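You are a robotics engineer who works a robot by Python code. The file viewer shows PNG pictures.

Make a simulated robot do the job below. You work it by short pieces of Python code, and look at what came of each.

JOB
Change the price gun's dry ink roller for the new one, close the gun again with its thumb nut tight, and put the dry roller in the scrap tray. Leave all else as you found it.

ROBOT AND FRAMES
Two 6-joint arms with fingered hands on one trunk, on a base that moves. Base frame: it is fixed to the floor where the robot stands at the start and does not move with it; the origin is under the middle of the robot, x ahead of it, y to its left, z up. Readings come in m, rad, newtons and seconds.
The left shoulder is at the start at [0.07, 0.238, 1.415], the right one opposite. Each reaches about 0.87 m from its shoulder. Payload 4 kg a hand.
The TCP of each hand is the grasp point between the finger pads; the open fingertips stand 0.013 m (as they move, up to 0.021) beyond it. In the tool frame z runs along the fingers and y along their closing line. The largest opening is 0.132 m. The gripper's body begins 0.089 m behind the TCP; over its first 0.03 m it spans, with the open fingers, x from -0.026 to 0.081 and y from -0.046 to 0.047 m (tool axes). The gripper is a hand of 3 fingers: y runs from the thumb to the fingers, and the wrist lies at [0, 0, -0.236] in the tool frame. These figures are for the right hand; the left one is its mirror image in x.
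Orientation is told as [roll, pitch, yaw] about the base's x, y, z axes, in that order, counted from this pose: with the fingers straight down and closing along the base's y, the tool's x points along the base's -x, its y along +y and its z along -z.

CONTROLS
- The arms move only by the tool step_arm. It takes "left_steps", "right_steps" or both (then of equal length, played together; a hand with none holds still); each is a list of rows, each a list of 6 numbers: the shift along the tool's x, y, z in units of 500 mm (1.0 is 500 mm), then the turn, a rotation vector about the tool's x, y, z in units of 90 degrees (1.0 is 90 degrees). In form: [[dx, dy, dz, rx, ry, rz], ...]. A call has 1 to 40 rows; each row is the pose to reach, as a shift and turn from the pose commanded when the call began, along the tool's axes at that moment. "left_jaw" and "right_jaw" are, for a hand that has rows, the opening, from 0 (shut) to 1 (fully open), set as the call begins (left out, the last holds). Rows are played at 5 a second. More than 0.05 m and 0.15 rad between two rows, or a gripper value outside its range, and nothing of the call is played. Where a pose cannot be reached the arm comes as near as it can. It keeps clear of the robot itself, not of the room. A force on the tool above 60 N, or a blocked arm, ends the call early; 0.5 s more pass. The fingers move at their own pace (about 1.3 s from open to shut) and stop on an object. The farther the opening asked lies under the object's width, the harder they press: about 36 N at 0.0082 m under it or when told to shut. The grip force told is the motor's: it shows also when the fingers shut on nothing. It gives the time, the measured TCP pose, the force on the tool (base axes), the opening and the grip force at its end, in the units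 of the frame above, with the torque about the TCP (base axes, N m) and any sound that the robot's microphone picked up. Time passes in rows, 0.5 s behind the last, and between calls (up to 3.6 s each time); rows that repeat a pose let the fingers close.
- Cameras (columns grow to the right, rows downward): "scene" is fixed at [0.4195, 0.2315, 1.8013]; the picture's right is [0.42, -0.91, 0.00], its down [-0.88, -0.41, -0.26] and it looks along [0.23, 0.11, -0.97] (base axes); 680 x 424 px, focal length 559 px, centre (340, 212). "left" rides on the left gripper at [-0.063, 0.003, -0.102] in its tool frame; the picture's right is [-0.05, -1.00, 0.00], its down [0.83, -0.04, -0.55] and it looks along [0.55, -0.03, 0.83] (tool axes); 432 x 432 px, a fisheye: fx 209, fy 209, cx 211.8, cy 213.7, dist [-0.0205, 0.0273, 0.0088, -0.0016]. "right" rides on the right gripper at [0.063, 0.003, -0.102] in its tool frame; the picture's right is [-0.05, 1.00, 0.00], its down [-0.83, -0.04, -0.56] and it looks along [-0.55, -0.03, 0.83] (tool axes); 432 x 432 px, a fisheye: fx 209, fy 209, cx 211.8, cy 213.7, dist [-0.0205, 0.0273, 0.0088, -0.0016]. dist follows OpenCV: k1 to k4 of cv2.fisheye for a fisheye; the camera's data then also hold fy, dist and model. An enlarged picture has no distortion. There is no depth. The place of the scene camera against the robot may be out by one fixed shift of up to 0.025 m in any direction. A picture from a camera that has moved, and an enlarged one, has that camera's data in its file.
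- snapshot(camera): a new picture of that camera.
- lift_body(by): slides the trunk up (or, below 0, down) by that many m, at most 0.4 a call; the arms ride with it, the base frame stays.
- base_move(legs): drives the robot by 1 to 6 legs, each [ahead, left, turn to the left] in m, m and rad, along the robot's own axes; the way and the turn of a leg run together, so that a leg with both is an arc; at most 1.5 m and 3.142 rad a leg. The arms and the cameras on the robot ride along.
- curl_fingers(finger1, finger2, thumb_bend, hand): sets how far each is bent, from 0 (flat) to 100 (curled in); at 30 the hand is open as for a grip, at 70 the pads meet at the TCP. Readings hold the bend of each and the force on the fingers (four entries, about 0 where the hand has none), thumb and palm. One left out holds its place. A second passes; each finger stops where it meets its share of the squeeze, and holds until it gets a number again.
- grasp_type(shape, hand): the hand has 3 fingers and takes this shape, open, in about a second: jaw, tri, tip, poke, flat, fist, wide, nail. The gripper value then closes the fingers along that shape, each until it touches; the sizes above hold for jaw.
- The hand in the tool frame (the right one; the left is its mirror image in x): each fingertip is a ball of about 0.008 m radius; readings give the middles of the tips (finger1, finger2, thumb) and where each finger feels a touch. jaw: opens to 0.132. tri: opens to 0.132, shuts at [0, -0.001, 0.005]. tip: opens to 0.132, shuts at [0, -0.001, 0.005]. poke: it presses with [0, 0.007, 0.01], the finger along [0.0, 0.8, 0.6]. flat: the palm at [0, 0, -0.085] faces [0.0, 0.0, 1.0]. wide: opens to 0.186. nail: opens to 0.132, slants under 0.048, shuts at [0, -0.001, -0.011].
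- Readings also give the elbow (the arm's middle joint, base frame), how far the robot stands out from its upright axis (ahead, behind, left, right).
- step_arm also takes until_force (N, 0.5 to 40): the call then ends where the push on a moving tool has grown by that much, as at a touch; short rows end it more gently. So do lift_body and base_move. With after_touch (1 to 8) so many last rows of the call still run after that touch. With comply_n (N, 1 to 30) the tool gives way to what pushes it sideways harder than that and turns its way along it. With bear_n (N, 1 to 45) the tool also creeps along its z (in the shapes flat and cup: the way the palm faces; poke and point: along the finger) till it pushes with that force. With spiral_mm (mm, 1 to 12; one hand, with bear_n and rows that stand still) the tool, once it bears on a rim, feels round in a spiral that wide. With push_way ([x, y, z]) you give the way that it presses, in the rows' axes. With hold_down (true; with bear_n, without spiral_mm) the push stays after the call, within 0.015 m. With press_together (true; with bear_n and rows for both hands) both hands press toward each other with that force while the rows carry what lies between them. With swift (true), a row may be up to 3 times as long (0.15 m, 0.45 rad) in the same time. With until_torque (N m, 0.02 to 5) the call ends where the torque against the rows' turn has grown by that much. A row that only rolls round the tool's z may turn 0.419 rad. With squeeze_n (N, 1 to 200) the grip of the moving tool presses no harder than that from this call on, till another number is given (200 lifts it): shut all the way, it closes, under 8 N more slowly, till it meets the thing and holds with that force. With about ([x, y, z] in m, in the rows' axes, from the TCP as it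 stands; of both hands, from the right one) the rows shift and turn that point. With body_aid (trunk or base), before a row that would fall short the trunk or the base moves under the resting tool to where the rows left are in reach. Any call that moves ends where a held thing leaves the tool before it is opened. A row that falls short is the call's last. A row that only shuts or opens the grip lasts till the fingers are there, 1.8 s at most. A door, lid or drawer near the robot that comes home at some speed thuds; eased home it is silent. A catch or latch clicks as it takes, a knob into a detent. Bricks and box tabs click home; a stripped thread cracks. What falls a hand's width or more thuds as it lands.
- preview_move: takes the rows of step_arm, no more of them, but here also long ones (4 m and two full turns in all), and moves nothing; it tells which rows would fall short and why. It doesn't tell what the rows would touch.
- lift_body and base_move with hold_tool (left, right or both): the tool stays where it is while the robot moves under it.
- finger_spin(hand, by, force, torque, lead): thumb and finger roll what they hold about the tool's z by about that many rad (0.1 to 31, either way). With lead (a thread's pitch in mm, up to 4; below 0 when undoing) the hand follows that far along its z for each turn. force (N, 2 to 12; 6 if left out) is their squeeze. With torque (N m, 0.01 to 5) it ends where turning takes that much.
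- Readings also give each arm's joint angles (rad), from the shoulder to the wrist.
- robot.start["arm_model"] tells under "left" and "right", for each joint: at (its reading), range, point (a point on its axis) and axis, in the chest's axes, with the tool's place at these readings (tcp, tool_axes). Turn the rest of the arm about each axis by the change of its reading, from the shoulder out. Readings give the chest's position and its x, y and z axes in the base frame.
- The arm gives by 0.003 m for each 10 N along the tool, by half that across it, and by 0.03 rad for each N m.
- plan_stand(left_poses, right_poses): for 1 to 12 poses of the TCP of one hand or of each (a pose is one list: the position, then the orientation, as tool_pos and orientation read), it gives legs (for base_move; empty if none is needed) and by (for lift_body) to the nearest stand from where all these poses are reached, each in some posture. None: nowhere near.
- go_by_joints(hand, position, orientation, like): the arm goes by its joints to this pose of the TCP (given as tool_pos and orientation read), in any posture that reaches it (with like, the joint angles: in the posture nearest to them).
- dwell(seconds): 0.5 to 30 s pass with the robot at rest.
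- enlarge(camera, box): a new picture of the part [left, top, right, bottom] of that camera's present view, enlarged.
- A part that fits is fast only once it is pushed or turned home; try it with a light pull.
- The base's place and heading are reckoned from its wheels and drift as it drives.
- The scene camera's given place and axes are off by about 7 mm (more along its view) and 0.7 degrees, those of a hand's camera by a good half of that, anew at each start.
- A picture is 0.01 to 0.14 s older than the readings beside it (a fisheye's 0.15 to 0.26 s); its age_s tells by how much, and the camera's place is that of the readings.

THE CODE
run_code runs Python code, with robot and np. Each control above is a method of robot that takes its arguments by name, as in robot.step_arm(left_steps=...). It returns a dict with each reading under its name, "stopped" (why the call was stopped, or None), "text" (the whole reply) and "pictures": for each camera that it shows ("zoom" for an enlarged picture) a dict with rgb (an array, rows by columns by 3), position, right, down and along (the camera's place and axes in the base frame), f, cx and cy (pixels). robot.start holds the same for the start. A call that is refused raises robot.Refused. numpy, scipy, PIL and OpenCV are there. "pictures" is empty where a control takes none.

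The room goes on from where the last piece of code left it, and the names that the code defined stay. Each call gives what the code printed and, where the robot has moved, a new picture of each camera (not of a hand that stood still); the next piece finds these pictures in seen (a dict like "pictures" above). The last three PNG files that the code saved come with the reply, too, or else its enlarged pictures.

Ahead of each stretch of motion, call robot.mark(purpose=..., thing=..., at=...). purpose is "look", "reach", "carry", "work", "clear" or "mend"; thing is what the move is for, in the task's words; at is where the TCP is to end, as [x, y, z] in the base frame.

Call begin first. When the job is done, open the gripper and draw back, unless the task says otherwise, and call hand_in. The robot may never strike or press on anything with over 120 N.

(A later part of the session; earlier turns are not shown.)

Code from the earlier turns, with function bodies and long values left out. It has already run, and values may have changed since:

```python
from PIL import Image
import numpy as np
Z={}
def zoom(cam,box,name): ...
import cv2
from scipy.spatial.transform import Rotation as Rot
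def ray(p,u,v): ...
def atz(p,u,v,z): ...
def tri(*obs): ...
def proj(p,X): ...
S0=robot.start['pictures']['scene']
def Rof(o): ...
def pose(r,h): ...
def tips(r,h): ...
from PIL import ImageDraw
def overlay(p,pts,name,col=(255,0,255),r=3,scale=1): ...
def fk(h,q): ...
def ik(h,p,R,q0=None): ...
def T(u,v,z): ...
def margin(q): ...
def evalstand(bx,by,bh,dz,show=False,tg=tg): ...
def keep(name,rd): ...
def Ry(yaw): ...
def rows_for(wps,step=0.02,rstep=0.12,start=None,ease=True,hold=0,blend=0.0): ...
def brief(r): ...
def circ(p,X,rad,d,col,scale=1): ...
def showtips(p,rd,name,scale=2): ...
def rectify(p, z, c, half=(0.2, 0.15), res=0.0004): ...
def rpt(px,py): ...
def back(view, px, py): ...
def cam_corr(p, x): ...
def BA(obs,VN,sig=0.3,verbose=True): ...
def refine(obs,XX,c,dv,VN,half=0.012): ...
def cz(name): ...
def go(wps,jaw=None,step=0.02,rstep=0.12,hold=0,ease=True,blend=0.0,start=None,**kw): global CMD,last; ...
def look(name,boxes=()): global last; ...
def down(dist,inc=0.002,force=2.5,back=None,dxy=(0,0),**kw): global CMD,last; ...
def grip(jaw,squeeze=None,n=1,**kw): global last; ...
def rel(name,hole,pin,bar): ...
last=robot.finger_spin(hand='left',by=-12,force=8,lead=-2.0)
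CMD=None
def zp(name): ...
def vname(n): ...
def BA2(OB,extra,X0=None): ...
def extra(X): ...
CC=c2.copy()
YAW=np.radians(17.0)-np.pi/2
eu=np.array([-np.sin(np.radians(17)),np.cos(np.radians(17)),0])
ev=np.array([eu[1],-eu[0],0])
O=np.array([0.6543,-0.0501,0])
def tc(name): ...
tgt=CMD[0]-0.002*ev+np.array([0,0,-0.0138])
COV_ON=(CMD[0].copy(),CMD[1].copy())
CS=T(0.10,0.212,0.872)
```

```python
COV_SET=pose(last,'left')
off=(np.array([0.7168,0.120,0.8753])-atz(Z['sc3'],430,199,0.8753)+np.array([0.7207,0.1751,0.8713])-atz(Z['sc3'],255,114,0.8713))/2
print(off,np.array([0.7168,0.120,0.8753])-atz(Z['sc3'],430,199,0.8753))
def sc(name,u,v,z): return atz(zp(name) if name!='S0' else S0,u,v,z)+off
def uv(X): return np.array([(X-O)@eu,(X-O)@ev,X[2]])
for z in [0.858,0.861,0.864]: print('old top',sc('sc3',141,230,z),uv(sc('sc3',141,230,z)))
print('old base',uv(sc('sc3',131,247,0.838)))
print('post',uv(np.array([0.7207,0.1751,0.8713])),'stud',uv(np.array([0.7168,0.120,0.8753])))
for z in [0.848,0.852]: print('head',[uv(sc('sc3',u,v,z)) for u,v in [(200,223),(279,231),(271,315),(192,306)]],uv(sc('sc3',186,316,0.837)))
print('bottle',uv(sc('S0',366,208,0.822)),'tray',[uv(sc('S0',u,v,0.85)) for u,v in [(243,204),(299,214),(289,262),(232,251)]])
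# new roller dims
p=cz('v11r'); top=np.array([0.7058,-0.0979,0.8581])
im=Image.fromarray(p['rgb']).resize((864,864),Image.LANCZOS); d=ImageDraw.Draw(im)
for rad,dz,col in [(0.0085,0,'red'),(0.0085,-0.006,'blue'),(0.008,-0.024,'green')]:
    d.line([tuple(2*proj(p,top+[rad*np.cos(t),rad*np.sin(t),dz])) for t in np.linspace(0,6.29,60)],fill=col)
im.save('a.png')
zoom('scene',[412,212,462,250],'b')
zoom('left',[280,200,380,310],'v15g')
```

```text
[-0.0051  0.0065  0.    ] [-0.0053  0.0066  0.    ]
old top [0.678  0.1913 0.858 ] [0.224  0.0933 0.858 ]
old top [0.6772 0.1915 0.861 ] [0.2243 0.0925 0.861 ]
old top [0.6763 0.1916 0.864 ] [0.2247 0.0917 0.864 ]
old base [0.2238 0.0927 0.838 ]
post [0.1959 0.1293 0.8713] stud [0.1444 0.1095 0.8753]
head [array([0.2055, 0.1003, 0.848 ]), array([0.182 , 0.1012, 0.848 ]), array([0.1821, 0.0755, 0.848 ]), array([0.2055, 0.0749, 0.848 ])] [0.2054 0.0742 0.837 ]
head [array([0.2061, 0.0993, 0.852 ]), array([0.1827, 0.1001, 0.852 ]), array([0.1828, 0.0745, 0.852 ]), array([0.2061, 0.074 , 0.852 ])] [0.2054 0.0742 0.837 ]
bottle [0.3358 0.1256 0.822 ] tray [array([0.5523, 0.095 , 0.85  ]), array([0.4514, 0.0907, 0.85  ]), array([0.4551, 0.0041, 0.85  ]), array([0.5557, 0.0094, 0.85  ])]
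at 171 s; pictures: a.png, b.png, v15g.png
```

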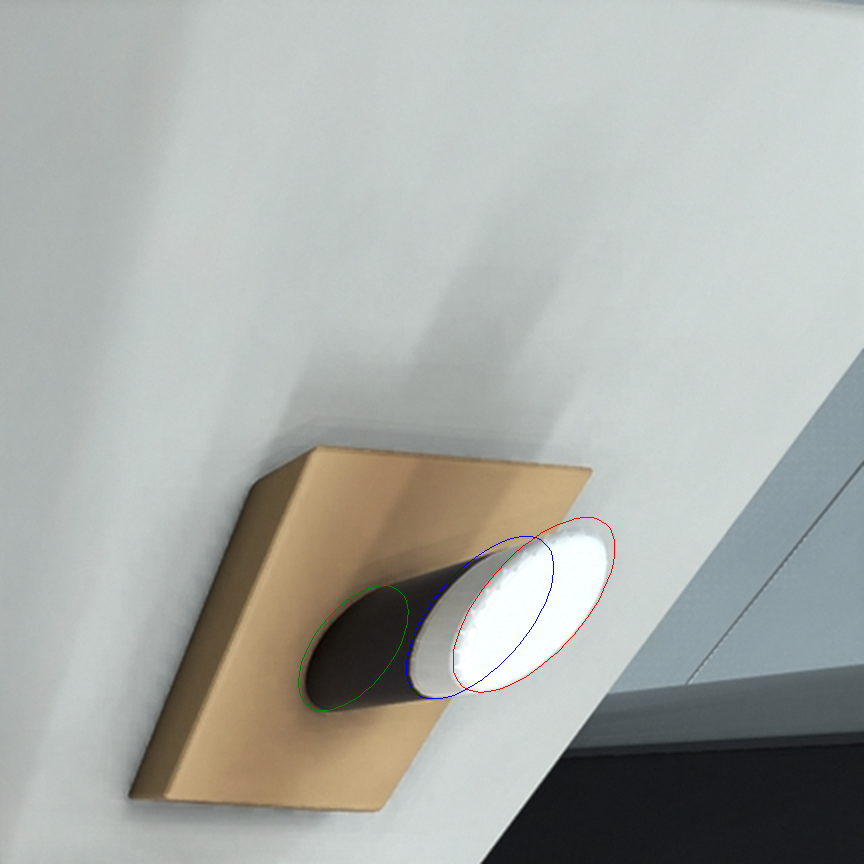

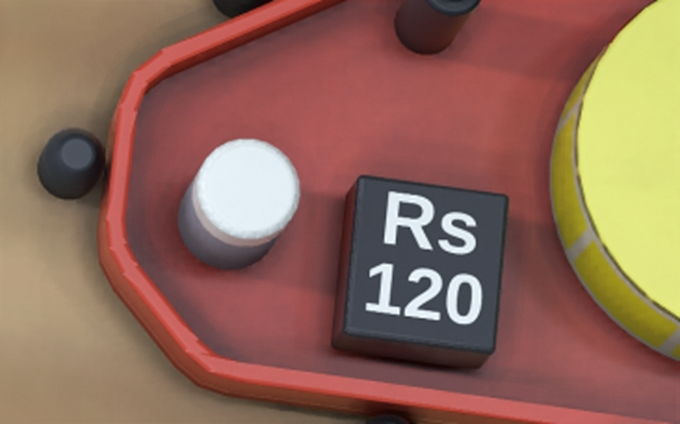

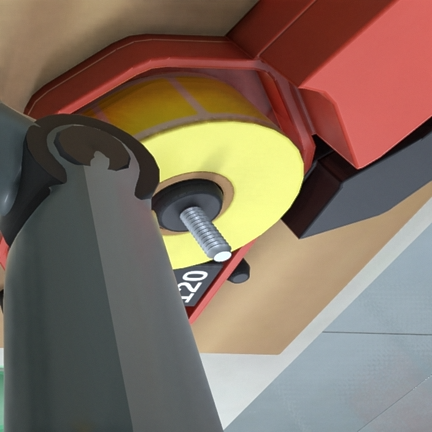

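```python
YR=YAW+0.2
OLD=T(0.2243,0.0925,0.861)
robot.mark(purpose='clear',thing='cover',at=[0.83,0.1073,0.90])
r=grip(0.2)
robot.mark(purpose='reach',thing='dry ink roller',at=[float(OLD[0]),float(OLD[1]),0.862])
st=(np.array([0.8294,0.1073,0.8547]),Rof([0.001,0.001,-1.275]))
r=go([(st[0]+[0,0,0.045],Ry(YAW)),(T(0.13,0.125,0.91),Ry(YAW)),(OLD+[0,0,0.045],Ry(YR)),(OLD+[0,0,0.024],Ry(YR))],step=0.022,start=st)
look('v16',[[160,140,270,250],[185,160,235,210]])
```

```text
{'time': 173.3, 'stopped': None, 'left_tool_pos': [0.8294, 0.1083, 0.8556], 'left_orientation': [0.003, 0.002, -1.276], 'left_ft_force': [0.2, -0.4, -0.2], 'left_ft_torque': [0.03, 0.01, 0.03], 'left_width': 0.0271, 'left_grip_force': 0.0, 'left_bend': [62.0, 62.0, 62.0], 'left_finger forces': [0.0, 0.0, 0.0, 0.1, 0.0, 0.0], 'left_fingertips': [[-0.0123, 0.0208, 0.0046], [0.0122, 0.0211, 0.005], [0.0007, -0.0215, 0.0038]], 'left_joint angles': [0.632, 0.192, 0.0, 0.756, 0.154, -1.391, 0.155], 'chest position': [0.2483, -0.2381, 1.4142]}
{'left_mean force': [-0.04, -0.05, -0.21], 'right_mean force': [-0.04, -0.19, 0.09], "left joints allow a turn about the tool's z of": [3.142, -2.793]}
{'time': 176.5, 'stopped': None, 'left_tool_pos': [0.6751, 0.1926, 0.8866], 'left_orientation': [-0.001, -0.005, -1.079], 'left_ft_force': [-0.9, 0.7, 0.2], 'left_ft_torque': [0.05, -0.02, 0.0], 'left_width': 0.0271, 'left_grip_force': 0.1, 'left_bend': [62.0, 62.0, 62.0], 'left_finger forces': [0.0, 0.0, 0.1, 0.0, 0.1, 0.0], 'left_fingertips': [[-0.0123, 0.0208, 0.0046], [0.0122, 0.0211, 0.005], [0.0007, -0.0215, 0.0038]], 'left_joint angles': [0.056, 0.56, 0.0, 1.522, 0.562, -1.583, 0.464], 'chest position': [0.2479, -0.2393, 1.4142]}
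{"left joints allow a turn about the tool's z of": [3.316, -2.443]}
v16 tcp [0.6752, 0.1929, 0.887] [-0.001, -0.004, -1.079] F [0.26, 0.04, -0.26] w 0.0271 0.1
at 177 s; pictures: scene, left, v16a.png, v16b.png
```

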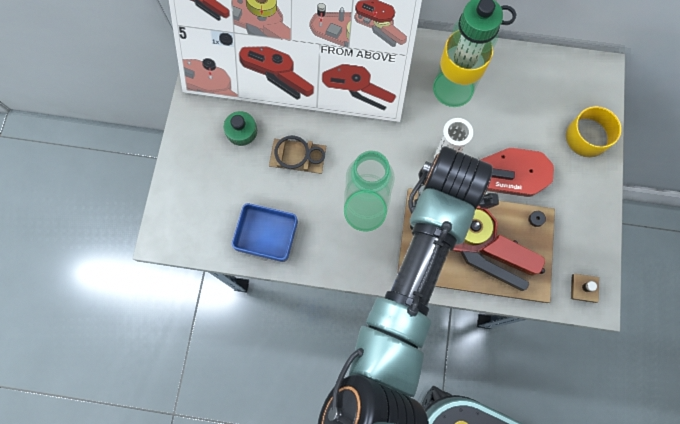

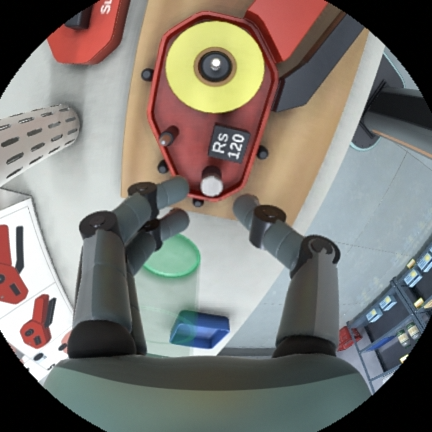

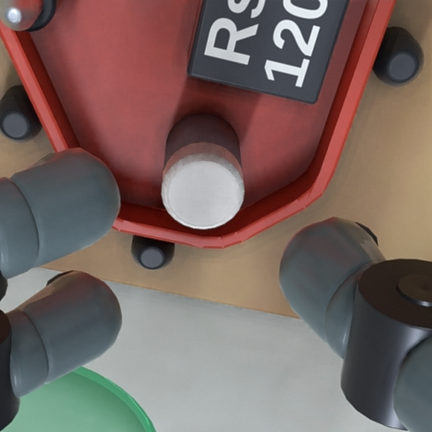

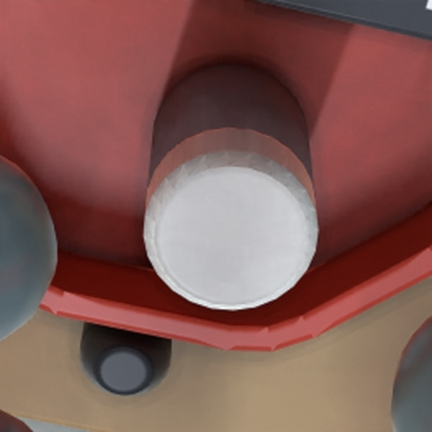

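```python
p=tc('v16b')
for zt_ in [0.023,0.026,0.029]:
    P=[atz(p,u,v,zt_+0.001) for u,v in [(144,232),(319,232),(231,310)]]
    print(zt_,atz(p,231,233,zt_),'dia',np.linalg.norm(P[0]-P[1]))
print('world',[atz(cz('v16b'),231,233,z) for z in (0.858,0.861,0.864)])
q=dict(Z['sc3']);q['position']=q['position']+off
print(tri((cz('v16b'),231,233),(q,141,230)))
print('stud',tri((cz('v16'),216,61.5),(cz('v11s'),208,191),(cz('v15g'),222,257)),'pin',tri((cz('v16a'),14,16),(cz('v11s'),81,288)))
print(CMD, pose(last,'left')[0])
```

```text
0.023 [-0.0032  0.0006  0.023 ] dia 0.01578144444461545
0.026 [-0.0018  0.0005  0.026 ] dia 0.016140593192443247
0.029 [-0.0003  0.0004  0.029 ] dia 0.01649974194027104
world [array([0.6768, 0.1925, 0.858 ]), array([0.6775, 0.1913, 0.861 ]), array([0.6783, 0.1901, 0.864 ])]
(array([0.6774, 0.1915, 0.8604]), [5.691351528328271e-05, 5.6913515283426634e-05])
Traceback (most recent call last):
  File "code41", line 9, in <module>
    print('stud',tri((cz('v16'),216,61.5),(cz('v11s'),208,191),(cz('v15g'),222,257)),'pin',tri((cz('v16a'),14,16),(cz('v11s'),81,288)))
                      ~~^^^^^^^
  File "code21", line 3, in cz
    def cz(name): return cam_corr(Z[name],CC)
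                                  ~^^^^^^
KeyError: 'v16'
at 177 s; pictures: none, as the robot has not moved
```

```python
def cz(name): return cam_corr(zp(name),CC)
tgt=CMD[0]+np.array([-0.0005,-0.0025,-0.0252])
r=go([(tgt,Ry(YR))],step=0.008,until_force=3,jaw=0.17)
look('v17',[[160,150,270,260],[185,185,235,235]])
print(tgt)
```

```text
{'time': 178.8, 'stopped': None, 'left_tool_pos': [0.676, 0.1896, 0.861], 'left_orientation': [-0.001, -0.004, -1.079], 'left_ft_force': [0.5, 0.3, 0.0], 'left_ft_torque': [-0.02, -0.01, -0.03], 'left_width': 0.0215, 'left_grip_force': 0.0, 'left_bend': [63.0, 63.0, 63.0], 'left_finger forces': [0.0, 0.1, 0.1, 0.0, 0.1, 0.0], 'left_fingertips': [[-0.0116, 0.0195, 0.0047], [0.0121, 0.0192, 0.0053], [0.0005, -0.02, 0.0041]], 'left_joint angles': [0.063, 0.517, 0.0, 1.449, 0.517, -1.525, 0.431], 'chest position': [0.2476, -0.239, 1.4142]}
{"left joints allow a turn about the tool's z of": [3.316, -2.443]}
v17 tcp [0.6762, 0.1895, 0.8611] [-0.001, -0.004, -1.079] F [0.24, -0.08, 0.14] w 0.0215 0.0
[0.6767 0.1889 0.8598]
at 179 s; pictures: scene, left, v17a.png, v17b.png
```

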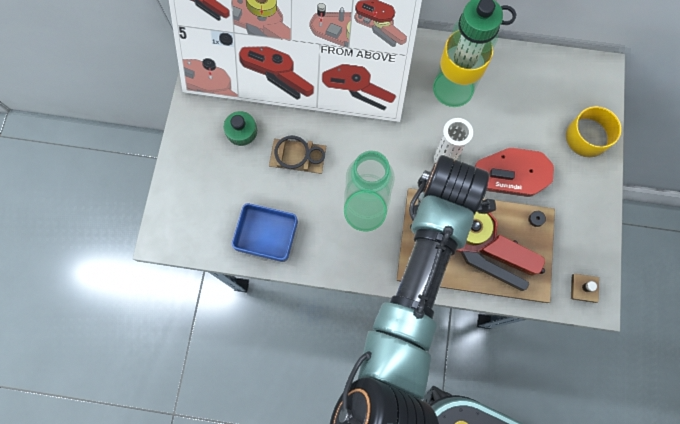

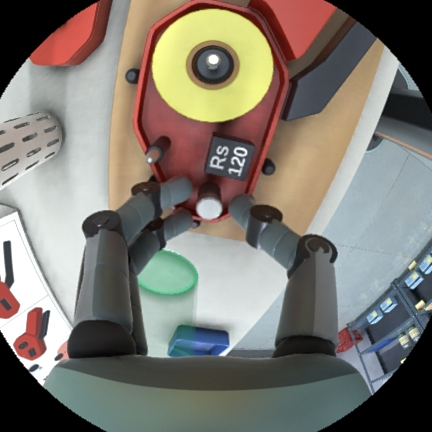

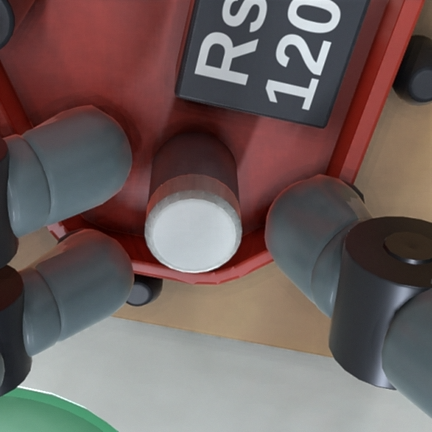

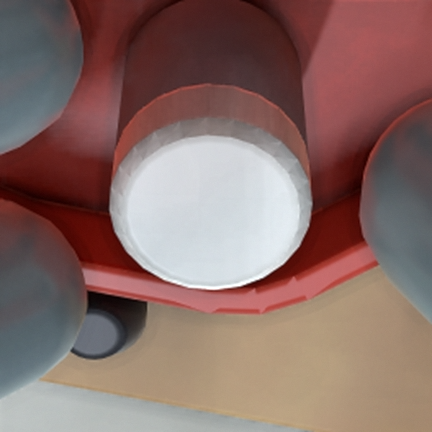

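```python
print(atz(tc('v17b'),213,211,0.0007))
r=grip(0.0,squeeze=9,n=2)
look('v18',[[160,150,270,260],[185,185,235,235]])
print(last['left_fingertips'],last.get('left_touch'),last['left_finger forces'])
```

```text
[0.0014 0.002  0.0007]
{'time': 180.6, 'stopped': None, 'left_tool_pos': [0.6761, 0.1896, 0.8611], 'left_orientation': [-0.001, -0.004, -1.079], 'left_ft_force': [-1.0, -0.1, 0.2], 'left_ft_torque': [0.02, 0.02, -0.01], 'left_width': 0.0049, 'left_grip_force': 8.8, 'left_bend': [68.0, 68.0, 68.0], 'left_finger forces': [4.1, 4.5, 0.0, 0.0, 8.0, 0.0], 'left_fingertips': [[-0.0118, 0.0107, 0.0054], [0.012, 0.0114, 0.0049], [0.0003, -0.0104, 0.0036]], 'left_joint angles': [0.063, 0.517, 0.0, 1.449, 0.517, -1.525, 0.431], 'chest position': [0.2476, -0.2391, 1.4142]}
{'left_mean force': [-0.24, 0.08, 0.31], 'left_touch': [[-0.0076, 0.0079, 0.0045], [0.007, 0.0082, 0.0047], [0.0007, -0.0041, 0.0041]], 'right_mean force': [0.01, -0.15, 0.17], "left joints allow a turn about the tool's z of": [3.316, -2.443]}
v18 tcp [0.6762, 0.1896, 0.861] [-0.001, -0.004, -1.079] F [0.14, 0.17, -0.03] w 0.0063 9.2
[[-0.0118, 0.0107, 0.0054], [0.012, 0.0114, 0.0049], [0.0003, -0.0104, 0.0036]] [[-0.0065, 0.0063, 0.005], [0.0072, 0.0074, 0.0048], [-0.0001, -0.005, 0.0041]] [4.4, 4.5, 0.1, 0.0, 8.0, 0.0]
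at 181 s; pictures: scene, left, v18a.png, v18b.png
```

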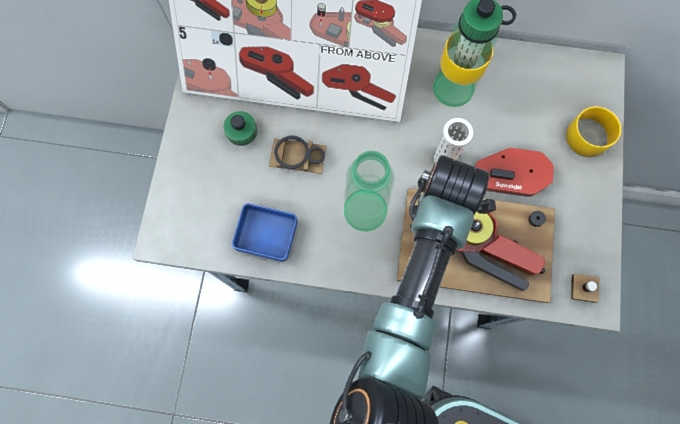

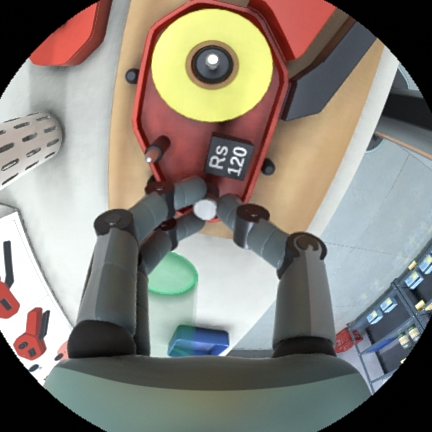

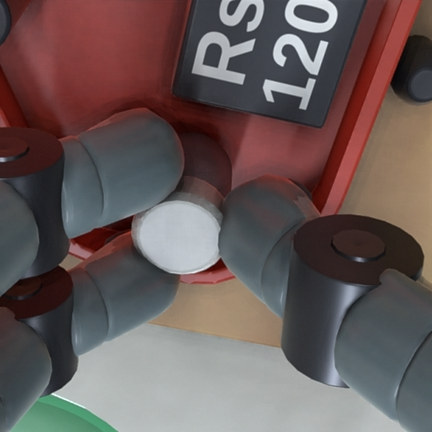

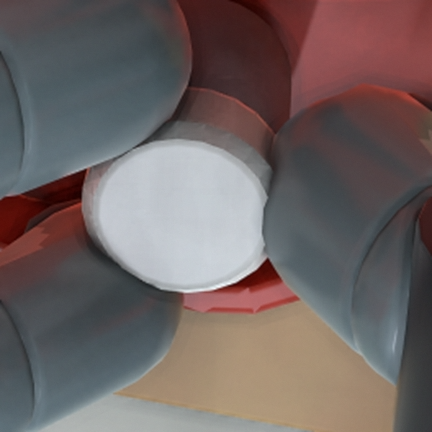

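```python
OLD_GRIP=(CMD[0].copy(),CMD[1].copy()); OLD_READ=pose(last,'left')
TR=T(0.503,0.05,0.85)
robot.mark(purpose='carry',thing='dry ink roller',at=[float(TR[0]),float(TR[1]),0.85])
yax=Ry(YR)[:,1]
r=go([(CMD[0]-0.0015*yax+[0,0,0.003],Ry(YR)),(CMD[0]-0.0015*yax+[0,0,0.038],Ry(YR))],step=0.006,until_force=6)
look('v19',[[160,130,270,240],[185,150,235,200]])
print(last['left_fingertips'],last.get('left_touch'),last['left_finger forces'])
```

```text
{'time': 183.3, 'stopped': None, 'left_tool_pos': [0.674, 0.1891, 0.8986], 'left_orientation': [0.001, -0.005, -1.079], 'left_ft_force': [0.1, 0.4, 0.3], 'left_ft_torque': [0.01, 0.05, 0.0], 'left_width': 0.0063, 'left_grip_force': 9.3, 'left_bend': [68.0, 68.0, 68.0], 'left_finger forces': [4.4, 4.5, 0.0, 0.0, 8.0, 0.0], 'left_fingertips': [[-0.0118, 0.0107, 0.0054], [0.012, 0.0114, 0.0049], [0.0003, -0.0104, 0.0036]], 'left_joint angles': [0.045, 0.576, 0.0, 1.571, 0.578, -1.613, 0.49], 'chest position': [0.2476, -0.239, 1.4142]}
{'left_touch': [[-0.0069, 0.0068, 0.0055], [0.0072, 0.0065, 0.0046], [0.0, -0.0053, 0.0047]], "left joints allow a turn about the tool's z of": [3.491, -2.443]}
v19 tcp [0.6741, 0.1894, 0.8987] [-0.001, -0.004, -1.079] F [-0.43, 0.17, 0.15] w 0.0063 9.2
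[[-0.0118, 0.0107, 0.0054], [0.012, 0.0114, 0.0049], [0.0003, -0.0104, 0.0036]] [[-0.0077, 0.0078, 0.0049], [0.0065, 0.0067, 0.0044], [-0.0002, -0.005, 0.0033]] [4.4, 4.7, 0.1, 0.0, 8.0, 0.0]
at 184 s; pictures: scene, left, v19a.png, v19b.png
```

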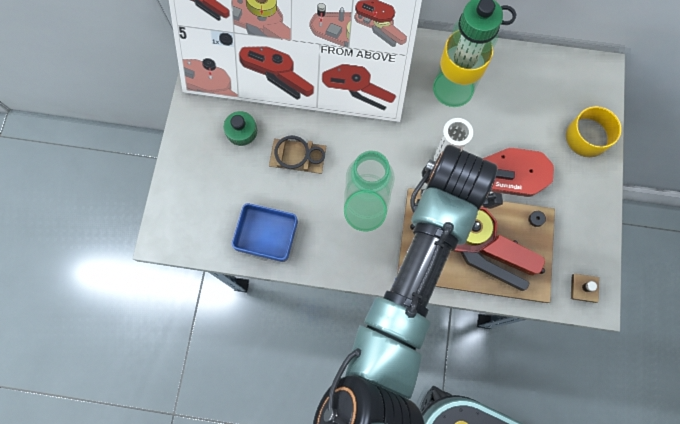

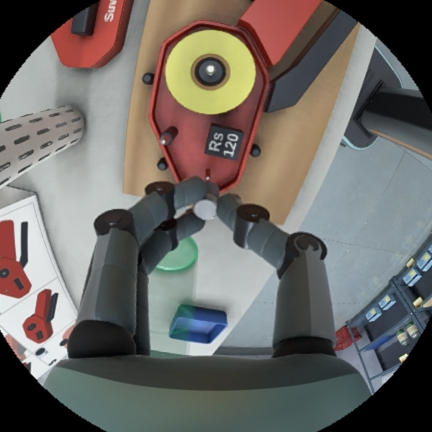

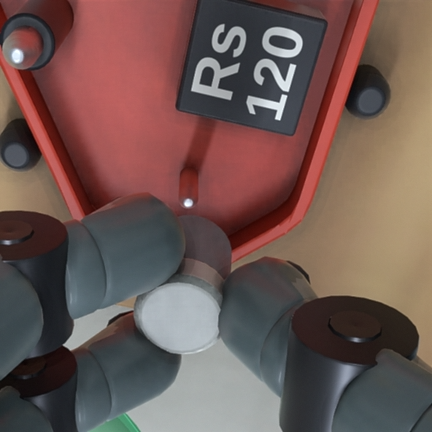

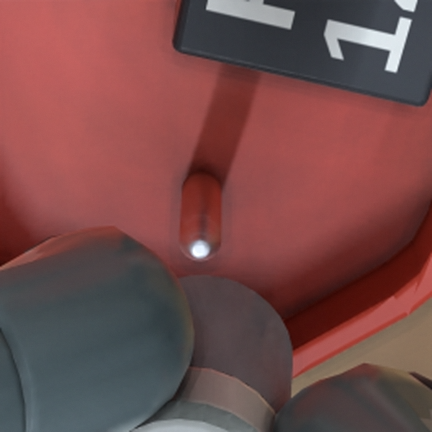

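```python
for z in [0.849,0.852,0.855]: print(atz(cz('v19b'),200,249,z),atz(cz('v19b'),201,187,0.837))
print('stud',tri((cz('v19'),210.5,69.5),(cz('v11s'),208,191),(cz('v15g'),222,257)))
print('bottle',uv(atz(cz('v16'),171,257,0.822)),uv(atz(cz('v12'),189,272,0.822)))
print('tray',[uv(tri((cz('v19'),*a),(dict(S0,position=S0['position']+off),*b))[0]) for a,b in [((176,317),(299,214)),((227,327),(289,262))]])
YT=YAW-np.pi/2*0.8
wp=[(T(0.245,0.04,0.898),Ry(YAW-0.5)),(T(0.335,0.015,0.895),Ry(YT)),(T(0.43,0.025,0.893),Ry(YT)),(T(0.497,0.048,0.888),Ry(YT)),(T(0.497,0.048,0.857),Ry(YT))]
rows=rows_for(wp,0.022,0.14,start=CMD)
print(len(rows)); print(robot.preview_move(left_steps=rows)['text'])
ch=np.array(last['chest position']); q=np.array(last['left_joint angles'])
for rw in rows:
    p=CMD[0]+CMD[1]@np.array(rw[:3])*0.5; R=CMD[1]@Rot.from_rotvec(np.array(rw[3:])*np.pi/2).as_matrix()
    q,e=ik('left',p-ch,R,q); print(uv(p).round(3),q.round(2),round(e,4),(ch+fk('left',q)[2]).round(2))
```

```text
[0.6762 0.1922 0.849 ] [0.6772 0.1903 0.837 ]
[0.6768 0.1911 0.852 ] [0.6772 0.1903 0.837 ]
[0.6774 0.1899 0.855 ] [0.6772 0.1903 0.837 ]
stud (array([0.7168, 0.1195, 0.8762]), [9.898246657674319e-05, 0.000609174792967217, 0.0005677515399910839])
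bottle [0.3408 0.1134 0.822 ] [0.3399 0.1178 0.822 ]
tray [array([0.4511, 0.0899, 0.8519]), array([0.4553, 0.0053, 0.8566])]
21
every row is in reach
left fingertips at the last pose, as now bent (base frame): [[0.551, 0.423, 0.852], [0.571, 0.437, 0.852], [0.548, 0.448, 0.853]]
[0.223 0.086 0.898] [ 0.04  0.57  0.    1.57  0.57 -1.61  0.44] 0.0 [0.36 0.17 1.15]
[0.228 0.077 0.898] [ 0.    0.6   0.    1.6   0.6  -1.6   0.34] 0.0 [0.35 0.18 1.15]
[0.232 0.067 0.898] [-0.04  0.62  0.    1.63  0.62 -1.58  0.22] 0.0 [0.33 0.19 1.15]
[0.237 0.057 0.898] [-0.08  0.65  0.    1.66  0.65 -1.57  0.1 ] 0.0 [0.32 0.19 1.16]
[0.242 0.047 0.898] [-0.12  0.69  0.    1.7   0.68 -1.55 -0.02] 0.0 [0.31 0.2  1.17]
[0.25  0.039 0.898] [-0.17  0.73  0.    1.72  0.72 -1.52 -0.14] 0.0 [0.3  0.21 1.17]
[0.265 0.034 0.897] [-0.21  0.79  0.    1.71  0.77 -1.47 -0.27] 0.0 [0.3  0.22 1.19]
[0.282 0.03  0.897] [-0.25  0.85  0.    1.71  0.83 -1.42 -0.41] 0.0 [0.29 0.24 1.2 ]
[0.298 0.025 0.896] [-0.29  0.91  0.    1.7   0.88 -1.36 -0.55] 0.0 [0.29 0.25 1.22]
[0.315 0.021 0.896] [-0.34  0.97  0.    1.69  0.94 -1.3  -0.69] 0.0 [0.28 0.26 1.23]
[0.332 0.017 0.895] [-0.39  1.03  0.    1.67  1.   -1.24 -0.83] 0.0 [0.28 0.27 1.25]
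[0.352 0.017 0.895] [-0.42  1.08  0.    1.63  1.06 -1.18 -0.91] 0.0 [0.28 0.28 1.26]
[0.373 0.019 0.894] [-0.43  1.11  0.    1.57  1.11 -1.14 -0.96] 0.0 [0.28 0.29 1.27]
[0.395 0.021 0.894] [-0.44  1.14  0.    1.51  1.17 -1.11 -1.02] 0.0 [0.28 0.29 1.28]
[0.417 0.024 0.893] [-0.44  1.16  0.    1.44  1.22 -1.09 -1.09] 0.0 [0.29 0.29 1.29]
[0.438 0.028 0.892] [-0.41  1.15  0.    1.36  1.24 -1.09 -1.17] 0.0 [0.29 0.29 1.28]
[0.459 0.035 0.891] [-0.34  1.12  0.    1.26  1.25 -1.12 -1.27] 0.0 [0.3  0.29 1.27]
[0.48  0.042 0.889] [-0.26  1.09  0.    1.15  1.23 -1.15 -1.37] 0.0 [0.31 0.28 1.26]
[0.495 0.047 0.882] [-0.17  1.05  0.    1.04  1.19 -1.17 -1.46] 0.0 [0.32 0.28 1.25]
[0.497 0.048 0.865] [-0.1   0.99  0.    0.95  1.13 -1.17 -1.52] 0.0 [0.33 0.27 1.24]
[0.497 0.048 0.857] [-0.07  0.97  0.    0.92  1.11 -1.16 -1.54] 0.0 [0.33 0.26 1.23]
at 184 s; pictures: scene
```

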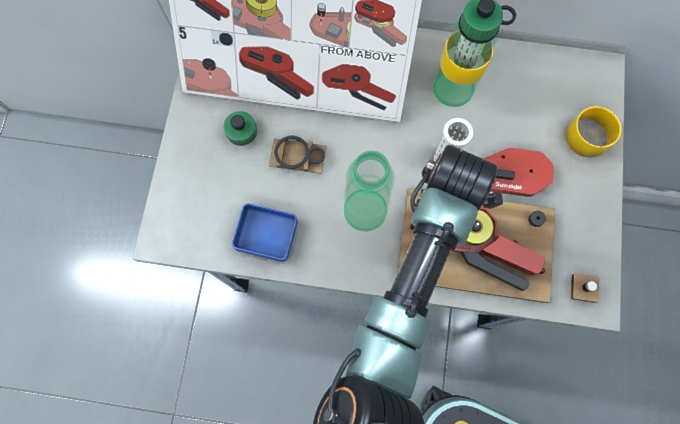

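```python
PIN=np.array([0.6770,0.1907,0.853])
YT=YAW-np.pi/2
wp=[(T(0.245,0.04,0.898),Ry(YAW-0.55)),(T(0.335,0.014,0.895),Ry(YT)),(T(0.43,0.02,0.893),Ry(YT)),(T(0.497,0.048,0.889),Ry(YT)),(T(0.497,0.048,0.858),Ry(YT))]
r=go(wp,step=0.022,rstep=0.14)
if r['stopped'] is None: r=down(0.016,force=2.0)
look('v20',[[140,130,290,280]])
```

```text
{'time': 189.1, 'stopped': None, 'left_tool_pos': [0.5525, 0.4395, 0.858], 'left_orientation': [0.0, 0.001, -2.843], 'left_ft_force': [0.0, 0.6, -0.1], 'left_ft_torque': [-0.05, -0.01, -0.01], 'left_width': 0.0063, 'left_grip_force': 9.2, 'left_bend': [69.0, 69.0, 68.0], 'left_finger forces': [4.5, 5.5, 0.0, 0.0, 7.6, 0.0], 'left_fingertips': [[-0.0127, 0.0104, 0.0051], [0.0125, 0.0097, 0.0053], [0.0003, -0.0116, 0.0041]], 'left_joint angles': [-0.101, 0.983, 0.0, 0.949, 1.131, -1.15, -1.831], 'chest position': [0.2459, -0.2389, 1.4147]}
{'left_touch': [[-0.0074, 0.0067, 0.0046], [0.0065, 0.0078, 0.0061], [0.0003, -0.0044, 0.0041]], "left joints allow a turn about the tool's z of": [1.047, -4.712]}
{'time': 190.9, 'stopped': "stopped in row 7 (left hand): the force on the tool changed by as much as was asked; the commanded pose now lies on the row's line, as far along as the tool got", 'left_tool_pos': [0.5544, 0.4397, 0.8483], 'left_orientation': [0.001, 0.001, -2.843], 'left_ft_force': [0.1, 0.6, 0.5], 'left_ft_torque': [0.05, 0.02, 0.0], 'left_width': 0.0066, 'left_grip_force': 8.9, 'left_bend': [69.0, 69.0, 68.0], 'left_finger forces': [4.9, 5.8, 0.0, 0.0, 8.0, 0.1], 'left_fingertips': [[-0.0127, 0.0104, 0.0051], [0.0125, 0.0097, 0.0053], [0.0003, -0.0116, 0.0041]], 'left_joint angles': [-0.061, 0.955, 0.0, 0.899, 1.103, -1.147, -1.864], 'chest position': [0.246, -0.2391, 1.4147]}
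{'left_touch': [[-0.0074, 0.0064, 0.0047], [0.007, 0.0077, 0.0051], [0.0001, -0.0048, 0.0044]], "left joints allow a turn about the tool's z of": [1.047, -4.887], 'stopped in row 7 (left hand)': "the force on the tool changed by as much as was asked; the commanded pose now lies on the row's line, as far along as the tool got"}
v20 tcp [0.5541, 0.4397, 0.8482] [0.001, -0.001, -2.843] F [0.46, -0.2, 0.95] w 0.0066 9.3
at 191 s; pictures: scene, left, v20a.png
```

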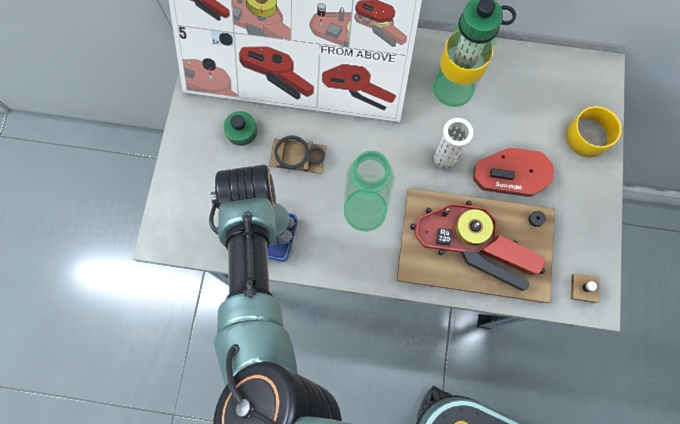

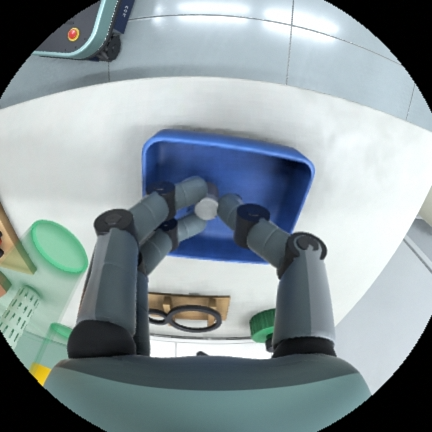

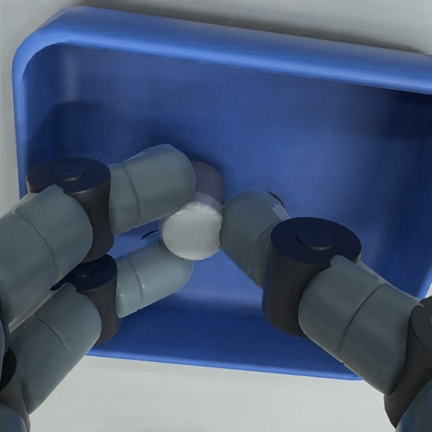

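```python
zoom('scene',[405,190,520,262],'sc4')
NEW=np.array([0.7058,-0.0979,0.858]); print(uv(NEW))
robot.mark(purpose='clear',thing='dry ink roller',at=[0.554,0.44,0.89])
r=grip(0.17)
st=(np.array([0.5537,0.4397,0.8480]),Ry(YT-0.002))
yax=Ry(YR)[:,1]
H=NEW-0.0035*yax
wp=[(st[0]+[0,0,0.042],Ry(YT)),(T(0.43,0.02,0.893),Ry(YT)),(T(0.31,0.012,0.895),Ry(YT)),(T(0.05,0.025,0.897),Ry(YR)),(H+[0,0,0.039],Ry(YR)),(H+[0,0,0.024],Ry(YR))]
rows=rows_for(wp,0.03,0.14,start=st); print(len(rows))
pv=robot.preview_move(left_steps=rows)['text']; print(pv)
if pv.startswith('every row'):
    robot.mark(purpose='reach',thing='new ink roller',at=[float(H[0]),float(H[1]),0.859])
    r=go(wp,step=0.03,rstep=0.14,start=st)
    look('v21',[[160,140,270,250],[185,160,235,210]])
```

```text
[-0.0608  0.0353  0.858 ]
{'time': 192.6, 'stopped': None, 'left_tool_pos': [0.5542, 0.4396, 0.8478], 'left_orientation': [0.001, 0.001, -2.843], 'left_ft_force': [-0.8, 0.5, -0.2], 'left_ft_torque': [0.0, 0.03, -0.02], 'left_width': 0.0225, 'left_grip_force': 0.2, 'left_bend': [63.0, 63.0, 63.0], 'left_finger forces': [0.0, 0.1, 0.0, 0.0, 0.0, 0.1], 'left_fingertips': [[-0.0117, 0.0188, 0.0045], [0.012, 0.0186, 0.0048], [-0.0004, -0.02, 0.0045]], 'left_joint angles': [-0.061, 0.953, 0.0, 0.897, 1.101, -1.147, -1.864], 'chest position': [0.246, -0.2389, 1.4147]}
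{'left_mean force': [0.1, -0.11, 0.48], 'right_mean force': [0.18, 0.25, 0.17], "left joints allow a turn about the tool's z of": [1.047, -4.887]}
27
left hand would fall short: row 25, 26, 27 (row 25: the arm would meet the robot's body; short by 0.025 m and 0.0 rad; no clear posture reaches the last pose from here; it does with the base -0.1 m ahead and 0.0 to the left; it does with the tool turned by [-0.122, 0.227, 0.0] rad about the base axes; with body_aid the robot looks for a place from which the rows are in reach)
left fingertips at the last pose, as now bent (base frame): [[0.727, -0.101, 0.879], [0.716, -0.08, 0.879], [0.687, -0.109, 0.88]]
at 193 s; pictures: scene, left, sc4.png
```

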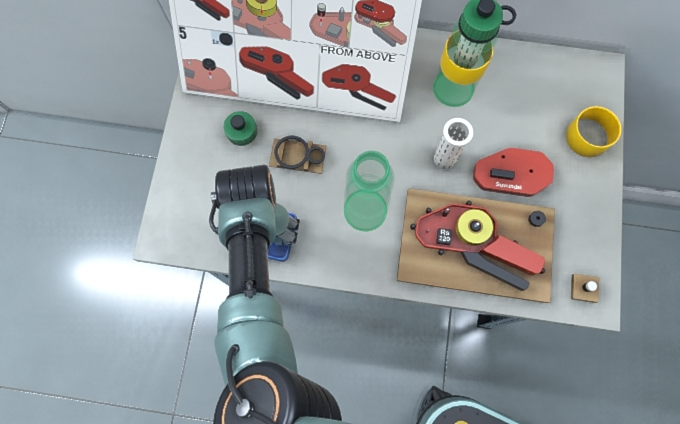

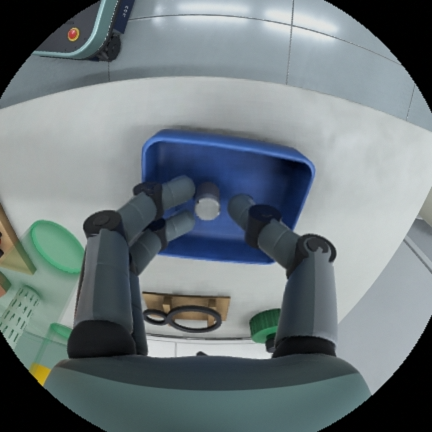

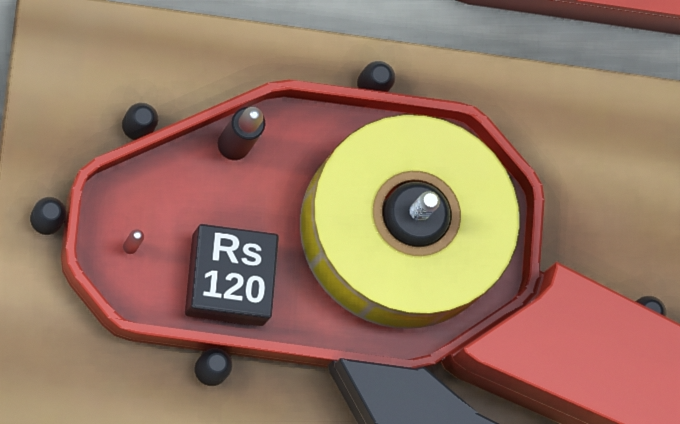

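```python
def longrows(wps,start):
    p0,R0_=start
    return [[float(v) for v in list(R0_.T@(np.array(p)-p0)/0.5)+list(Rot.from_matrix(R0_.T@R).as_rotvec()/(np.pi/2))] for p,R in wps]
for sh in [0.02,0.03,0.04,0.05,0.06,0.07]:
    s=np.array([0,sh,0])
    w=wp[:4]+[(H+s+[0,0,0.045],Ry(YR)),(H+s+[0,0,0.0],Ry(YR))]
    print(sh,robot.preview_move(left_steps=longrows(w,st))['text'][:150])
for sh in [0.06,0.08]:
    s=np.array([0,sh,0])
    w=wp[:3]+[(PIN+s+[0,0,0.05],Ry(YR)),(PIN+s+[0,0,0.005],Ry(YR)),(np.array([0.83,0.107,0.92])+s,Ry(YAW)),(np.array([0.83,0.107,0.853])+s,Ry(YAW)),(np.array([0.78,0.023,0.85])+s,Ry(YAW)),(np.array([0.717,0.12,0.89])+s,Ry(YAW))]
    print(sh,robot.preview_move(left_steps=longrows(w,st))['text'][:150])
    q=np.array([0.3,0.3,0,1.2,0.3,-1.5,0.3])
    for p,R in w[3:]: print(ik('left',p-ch,R,q)[0].round(2))
```

```text
0.02 left hand would fall short: row 5, 6 (row 5: the arm would meet the robot's body; short by 0.027 m and 0.0 rad; no clear posture reaches the last pose
0.03 left hand would fall short: row 5, 6 (row 5: the arm would meet the robot's body; short by 0.016 m and 0.0 rad; the last pose is in reach with the tru
0.04 every row is in reach
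left fingertips at the last pose, as now bent (base frame): [[0.727, -0.061, 0.855], [0.716, -0.04, 0.855], [0.687, -0.069, 0.85
0.05 every row is in reach
left fingertips at the last pose, as now bent (base frame): [[0.727, -0.051, 0.855], [0.716, -0.03, 0.855], [0.687, -0.059, 0.85
0.06 every row is in reach
left fingertips at the last pose, as now bent (base frame): [[0.727, -0.041, 0.855], [0.716, -0.02, 0.855], [0.687, -0.049, 0.85
0.07 every row is in reach
left fingertips at the last pose, as now bent (base frame): [[0.727, -0.031, 0.855], [0.716, -0.01, 0.855], [0.687, -0.039, 0.85
0.06 every row is in reach
left fingertips at the last pose, as now bent (base frame): [[0.74, 0.174, 0.887], [0.733, 0.197, 0.887], [0.699, 0.174, 0.888]]
[ 0.09  0.69  0.    1.42  0.69 -1.54  0.4 ]
[ 0.11  0.61  0.    1.28  0.61 -1.45  0.33]
[ 0.65  0.32  0.    0.88  0.25 -1.55  0.1 ]
[ 0.77  0.28  0.    0.46  0.21 -1.26  0.03]
[ 0.41  0.17  0.    1.08  0.16 -1.5   0.22]
[ 0.21  0.46  0.    1.38  0.45 -1.61  0.21]
0.08 every row is in reach
left fingertips at the last pose, as now bent (base frame): [[0.74, 0.194, 0.887], [0.733, 0.217, 0.886], [0.699, 0.194, 0.887]]
[ 0.1   0.72  0.    1.37  0.72 -1.52  0.36]
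[ 0.13  0.64  0.    1.22  0.64 -1.42  0.29]
[ 0.67  0.35  0.    0.82  0.27 -1.53  0.06]
[ 0.89  0.3   0.    0.23  0.21 -1.15 -0.03]
[ 0.42  0.21  0.    1.05  0.19 -1.49  0.19]
[ 0.22  0.5   0.    1.34  0.49 -1.59  0.19]
at 193 s; pictures: scene
```

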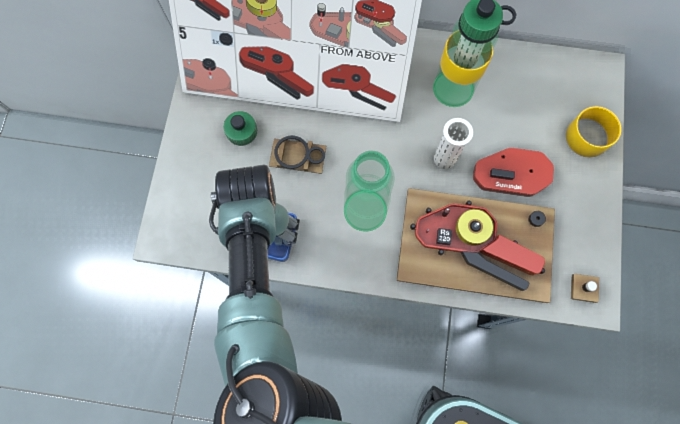

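```python
s=np.array([0,0.055,0])
wp=[(st[0]+[0,0,0.042],Ry(YT)),(T(0.43,0.02,0.893),Ry(YT)),(T(0.31,0.012,0.895),Ry(YT)),(T(0.07,0.03,0.895),Ry(YR)),(H+s+[0,0,0.032],Ry(YR))]
rows=rows_for(wp,0.03,0.14,start=st); pv=robot.preview_move(left_steps=rows)['text']; print(pv)
assert pv.startswith('every row')
robot.mark(purpose='reach',thing='new ink roller',at=[float(H[0]),float(H[1]),0.859])
r=go(wp,step=0.03,rstep=0.14,start=st)
assert r['stopped'] is None
last=robot.base_move(legs=[[0.0,-0.055,0.0]]); CMD=None; print(last['text'])
look('v21',[[160,130,270,240],[185,150,235,200]])
```

```text
every row is in reach
left fingertips at the last pose, as now bent (base frame): [[0.727, -0.046, 0.887], [0.716, -0.025, 0.887], [0.687, -0.054, 0.888]]
{'time': 198.6, 'stopped': None, 'left_tool_pos': [0.705, -0.0446, 0.891], 'left_orientation': [0.004, -0.003, -1.07], 'left_ft_force': [0.5, -1.1, -0.1], 'left_ft_torque': [0.01, 0.03, -0.02], 'left_width': 0.023, 'left_grip_force': 0.1, 'left_bend': [63.0, 63.0, 63.0], 'left_finger forces': [0.0, 0.0, 0.0, 0.0, 0.0, 0.1], 'left_fingertips': [[-0.0117, 0.0188, 0.0045], [0.012, 0.0186, 0.0048], [-0.0004, -0.02, 0.0045]], 'left_joint angles': [0.133, -0.124, 0.0, 1.613, -0.122, -1.738, 0.496], 'chest position': [0.2475, -0.2392, 1.4151]}
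{"left joints allow a turn about the tool's z of": [3.491, -2.443]}
time: 200.2
left_tool_pos: [0.7051, -0.101, 0.8921]
left_orientation: [0.004, -0.001, -1.07]
left_ft_force: [-0.3, -0.4, -0.3]
left_ft_torque: [0.02, 0.0, 0.03]
left_width: 0.023
left_grip_force: 0.1
left_shape: tip
left_bend: [63.0, 63.0, 63.0]
left_finger forces: [0.0, 0.1, 0.0, 0.1, 0.0, 0.0]
left_fingertips: [[-0.0117, 0.0188, 0.0045], [0.012, 0.0186, 0.0048], [-0.0004, -0.02, 0.0045]]
left_joint angles: [0.133, -0.124, 0.0, 1.613, -0.124, -1.738, 0.496]
left_elbow: [0.384, -0.0949, 1.1056]
right_tool_pos: [0.8551, -0.4348, 0.9961]
right_orientation: [0.002, 0.004, 0.001]
right_ft_force: [-1.4, -0.4, 1.2]
right_ft_torque: [0.02, 0.04, 0.01]
right_width: 0.1317
right_grip_force: 0.2
right_shape: jaw
right_bend: [30.0, 30.0, 30.0]
right_finger forces: [0.0, 0.0, 0.1, 0.0, 0.1, 0.0]
right_fingertips: [[0.0122, 0.0741, 0.0052], [-0.0119, 0.0741, 0.0046], [0.0004, -0.0745, 0.0041]]
right_joint angles: [0.705, -0.201, 0.0, 1.075, -0.157, -1.787, -1.473]
right_elbow: [0.54, -0.4663, 1.1967]
trunk travel left (down, up): [-0.86, 0.08]
robot x, y, heading: [0.2503, -0.2978, -0.002]
stands out: [0.653, 0.258, 0.296, 0.306]
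chest position: [0.248, -0.2977, 1.4145]
chest axes: [[1.0, 0.0005, -0.0027], [-0.0005, 1.0, 0.0024], [0.0027, -0.0024, 1.0]]
v21 tcp [0.7056, -0.0985, 0.8896] [0.004, -0.001, -1.07] F [0.21, 0.06, -0.2] w 0.023 0.1
at 201 s; pictures: scene, right, left, v21a.png, v21b.png
```

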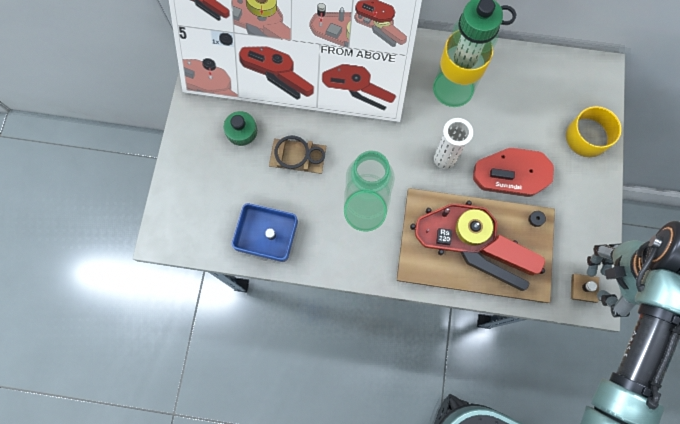

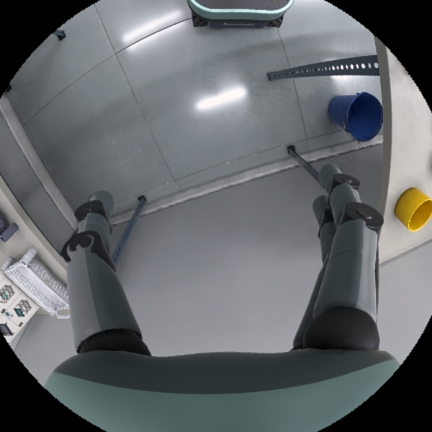

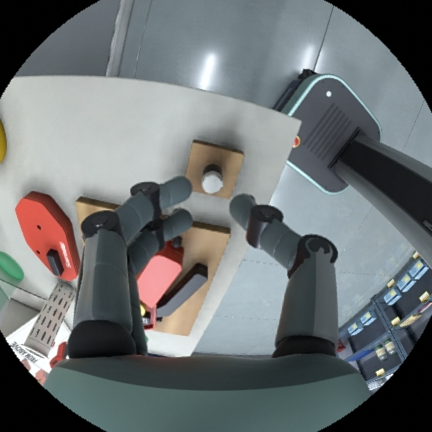

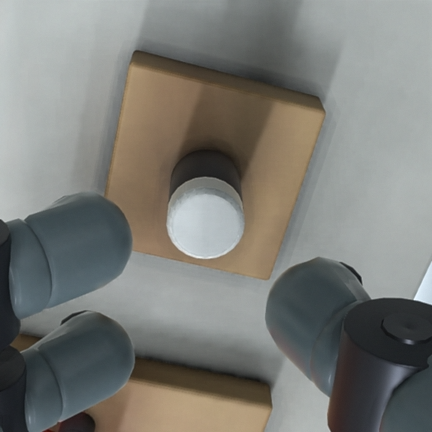

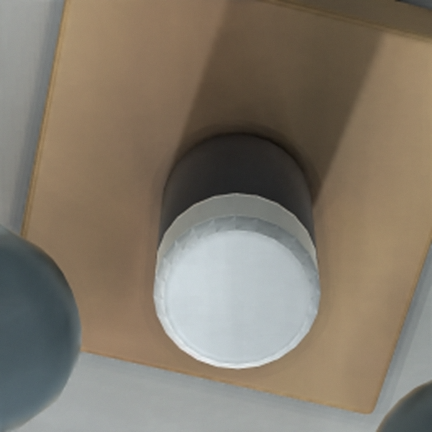

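```python
last=robot.dwell(seconds=1.0)
print(last['left_tool_pos'],last['chest axes'])
look('v22',[[160,130,270,240],[185,150,235,200]])
print(last['chest axes'],last['chest position'])
def capfit(name,guess,r0):
    # centre of the bright cap top, from the picture
    g=cv2.cvtColor(Z[name]['rgb'],cv2.COLOR_RGB2GRAY).astype(float)
    return g
zoom('scene',[560,235,660,325],'sc5')
```

```text
[0.7056, -0.0984, 0.8895] [[1.0, 0.0009, -0.0027], [-0.0009, 1.0, -0.0003], [0.0027, 0.0003, 1.0]]
v22 tcp [0.7057, -0.0985, 0.8896] [0.004, -0.003, -1.07] F [-0.29, 0.12, 0.12] w 0.023 0.1
[[1.0, 0.0009, -0.0028], [-0.0009, 1.0, -0.0002], [0.0028, 0.0002, 1.0]] [0.2476, -0.2941, 1.415]
at 202 s; pictures: scene, v22a.png, v22b.png, sc5.png
```

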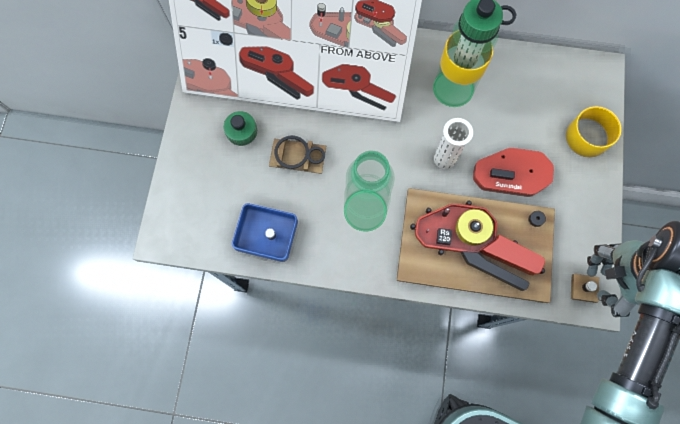

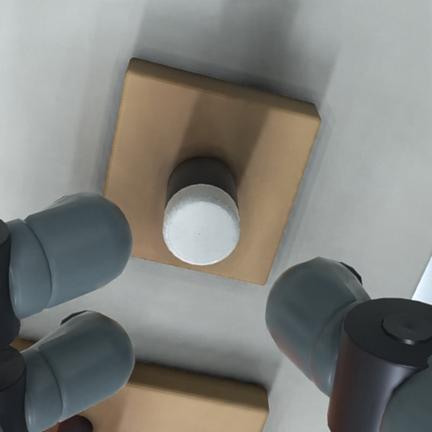

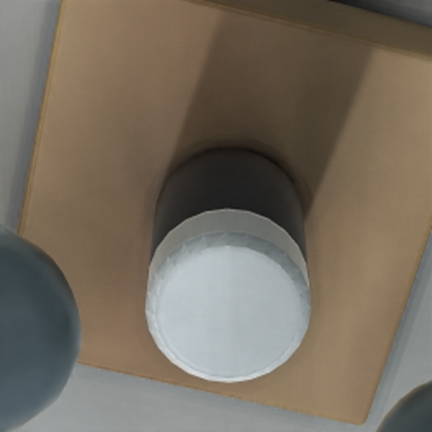

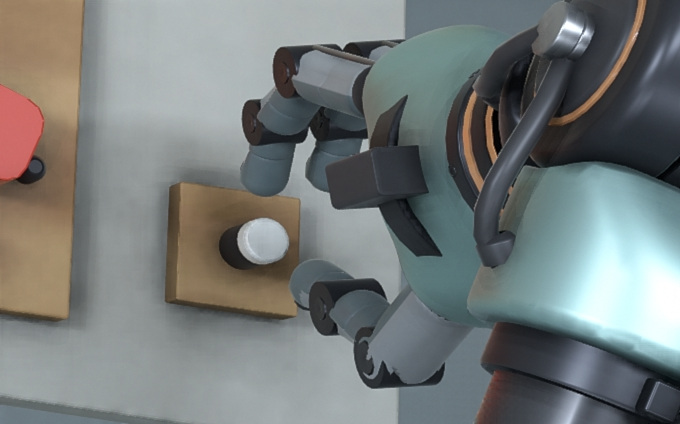

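```python
p=tc('v22b')
for zt_ in [0.029,0.032,0.035]:
    P=[atz(p,u,v,zt_+0.001) for u,v in [(145,310),(312,310)]]
    print(zt_,atz(p,229,312,zt_),'dia',np.linalg.norm(P[0]-P[1]))
q=dict(Z['sc5']);q['position']=q['position']+off
print(tri((cz('v22b'),229,312),(q,264,240)), atz(q,264,240,0.858), atz(cz('v22b'),229,312,0.858))
print('old in grip',atz(tc('v18b'),181,215,0.0007))
```

```text
0.029 [-0.0005  0.0006  0.029 ] dia 0.015727067984909703
0.032 [0.0009 0.0005 0.032 ] dia 0.01606939799190193
0.035 [0.0024 0.0004 0.035 ] dia 0.016411727998894156
(array([ 0.7041, -0.0963,  0.8558]), [0.0004923730074330751, 0.0004923730074330524]) [ 0.703  -0.0958  0.858 ] [ 0.705  -0.0969  0.858 ]
old in grip [0.0019 0.0045 0.0007]
at 202 s; pictures: none, as the robot has not moved
```

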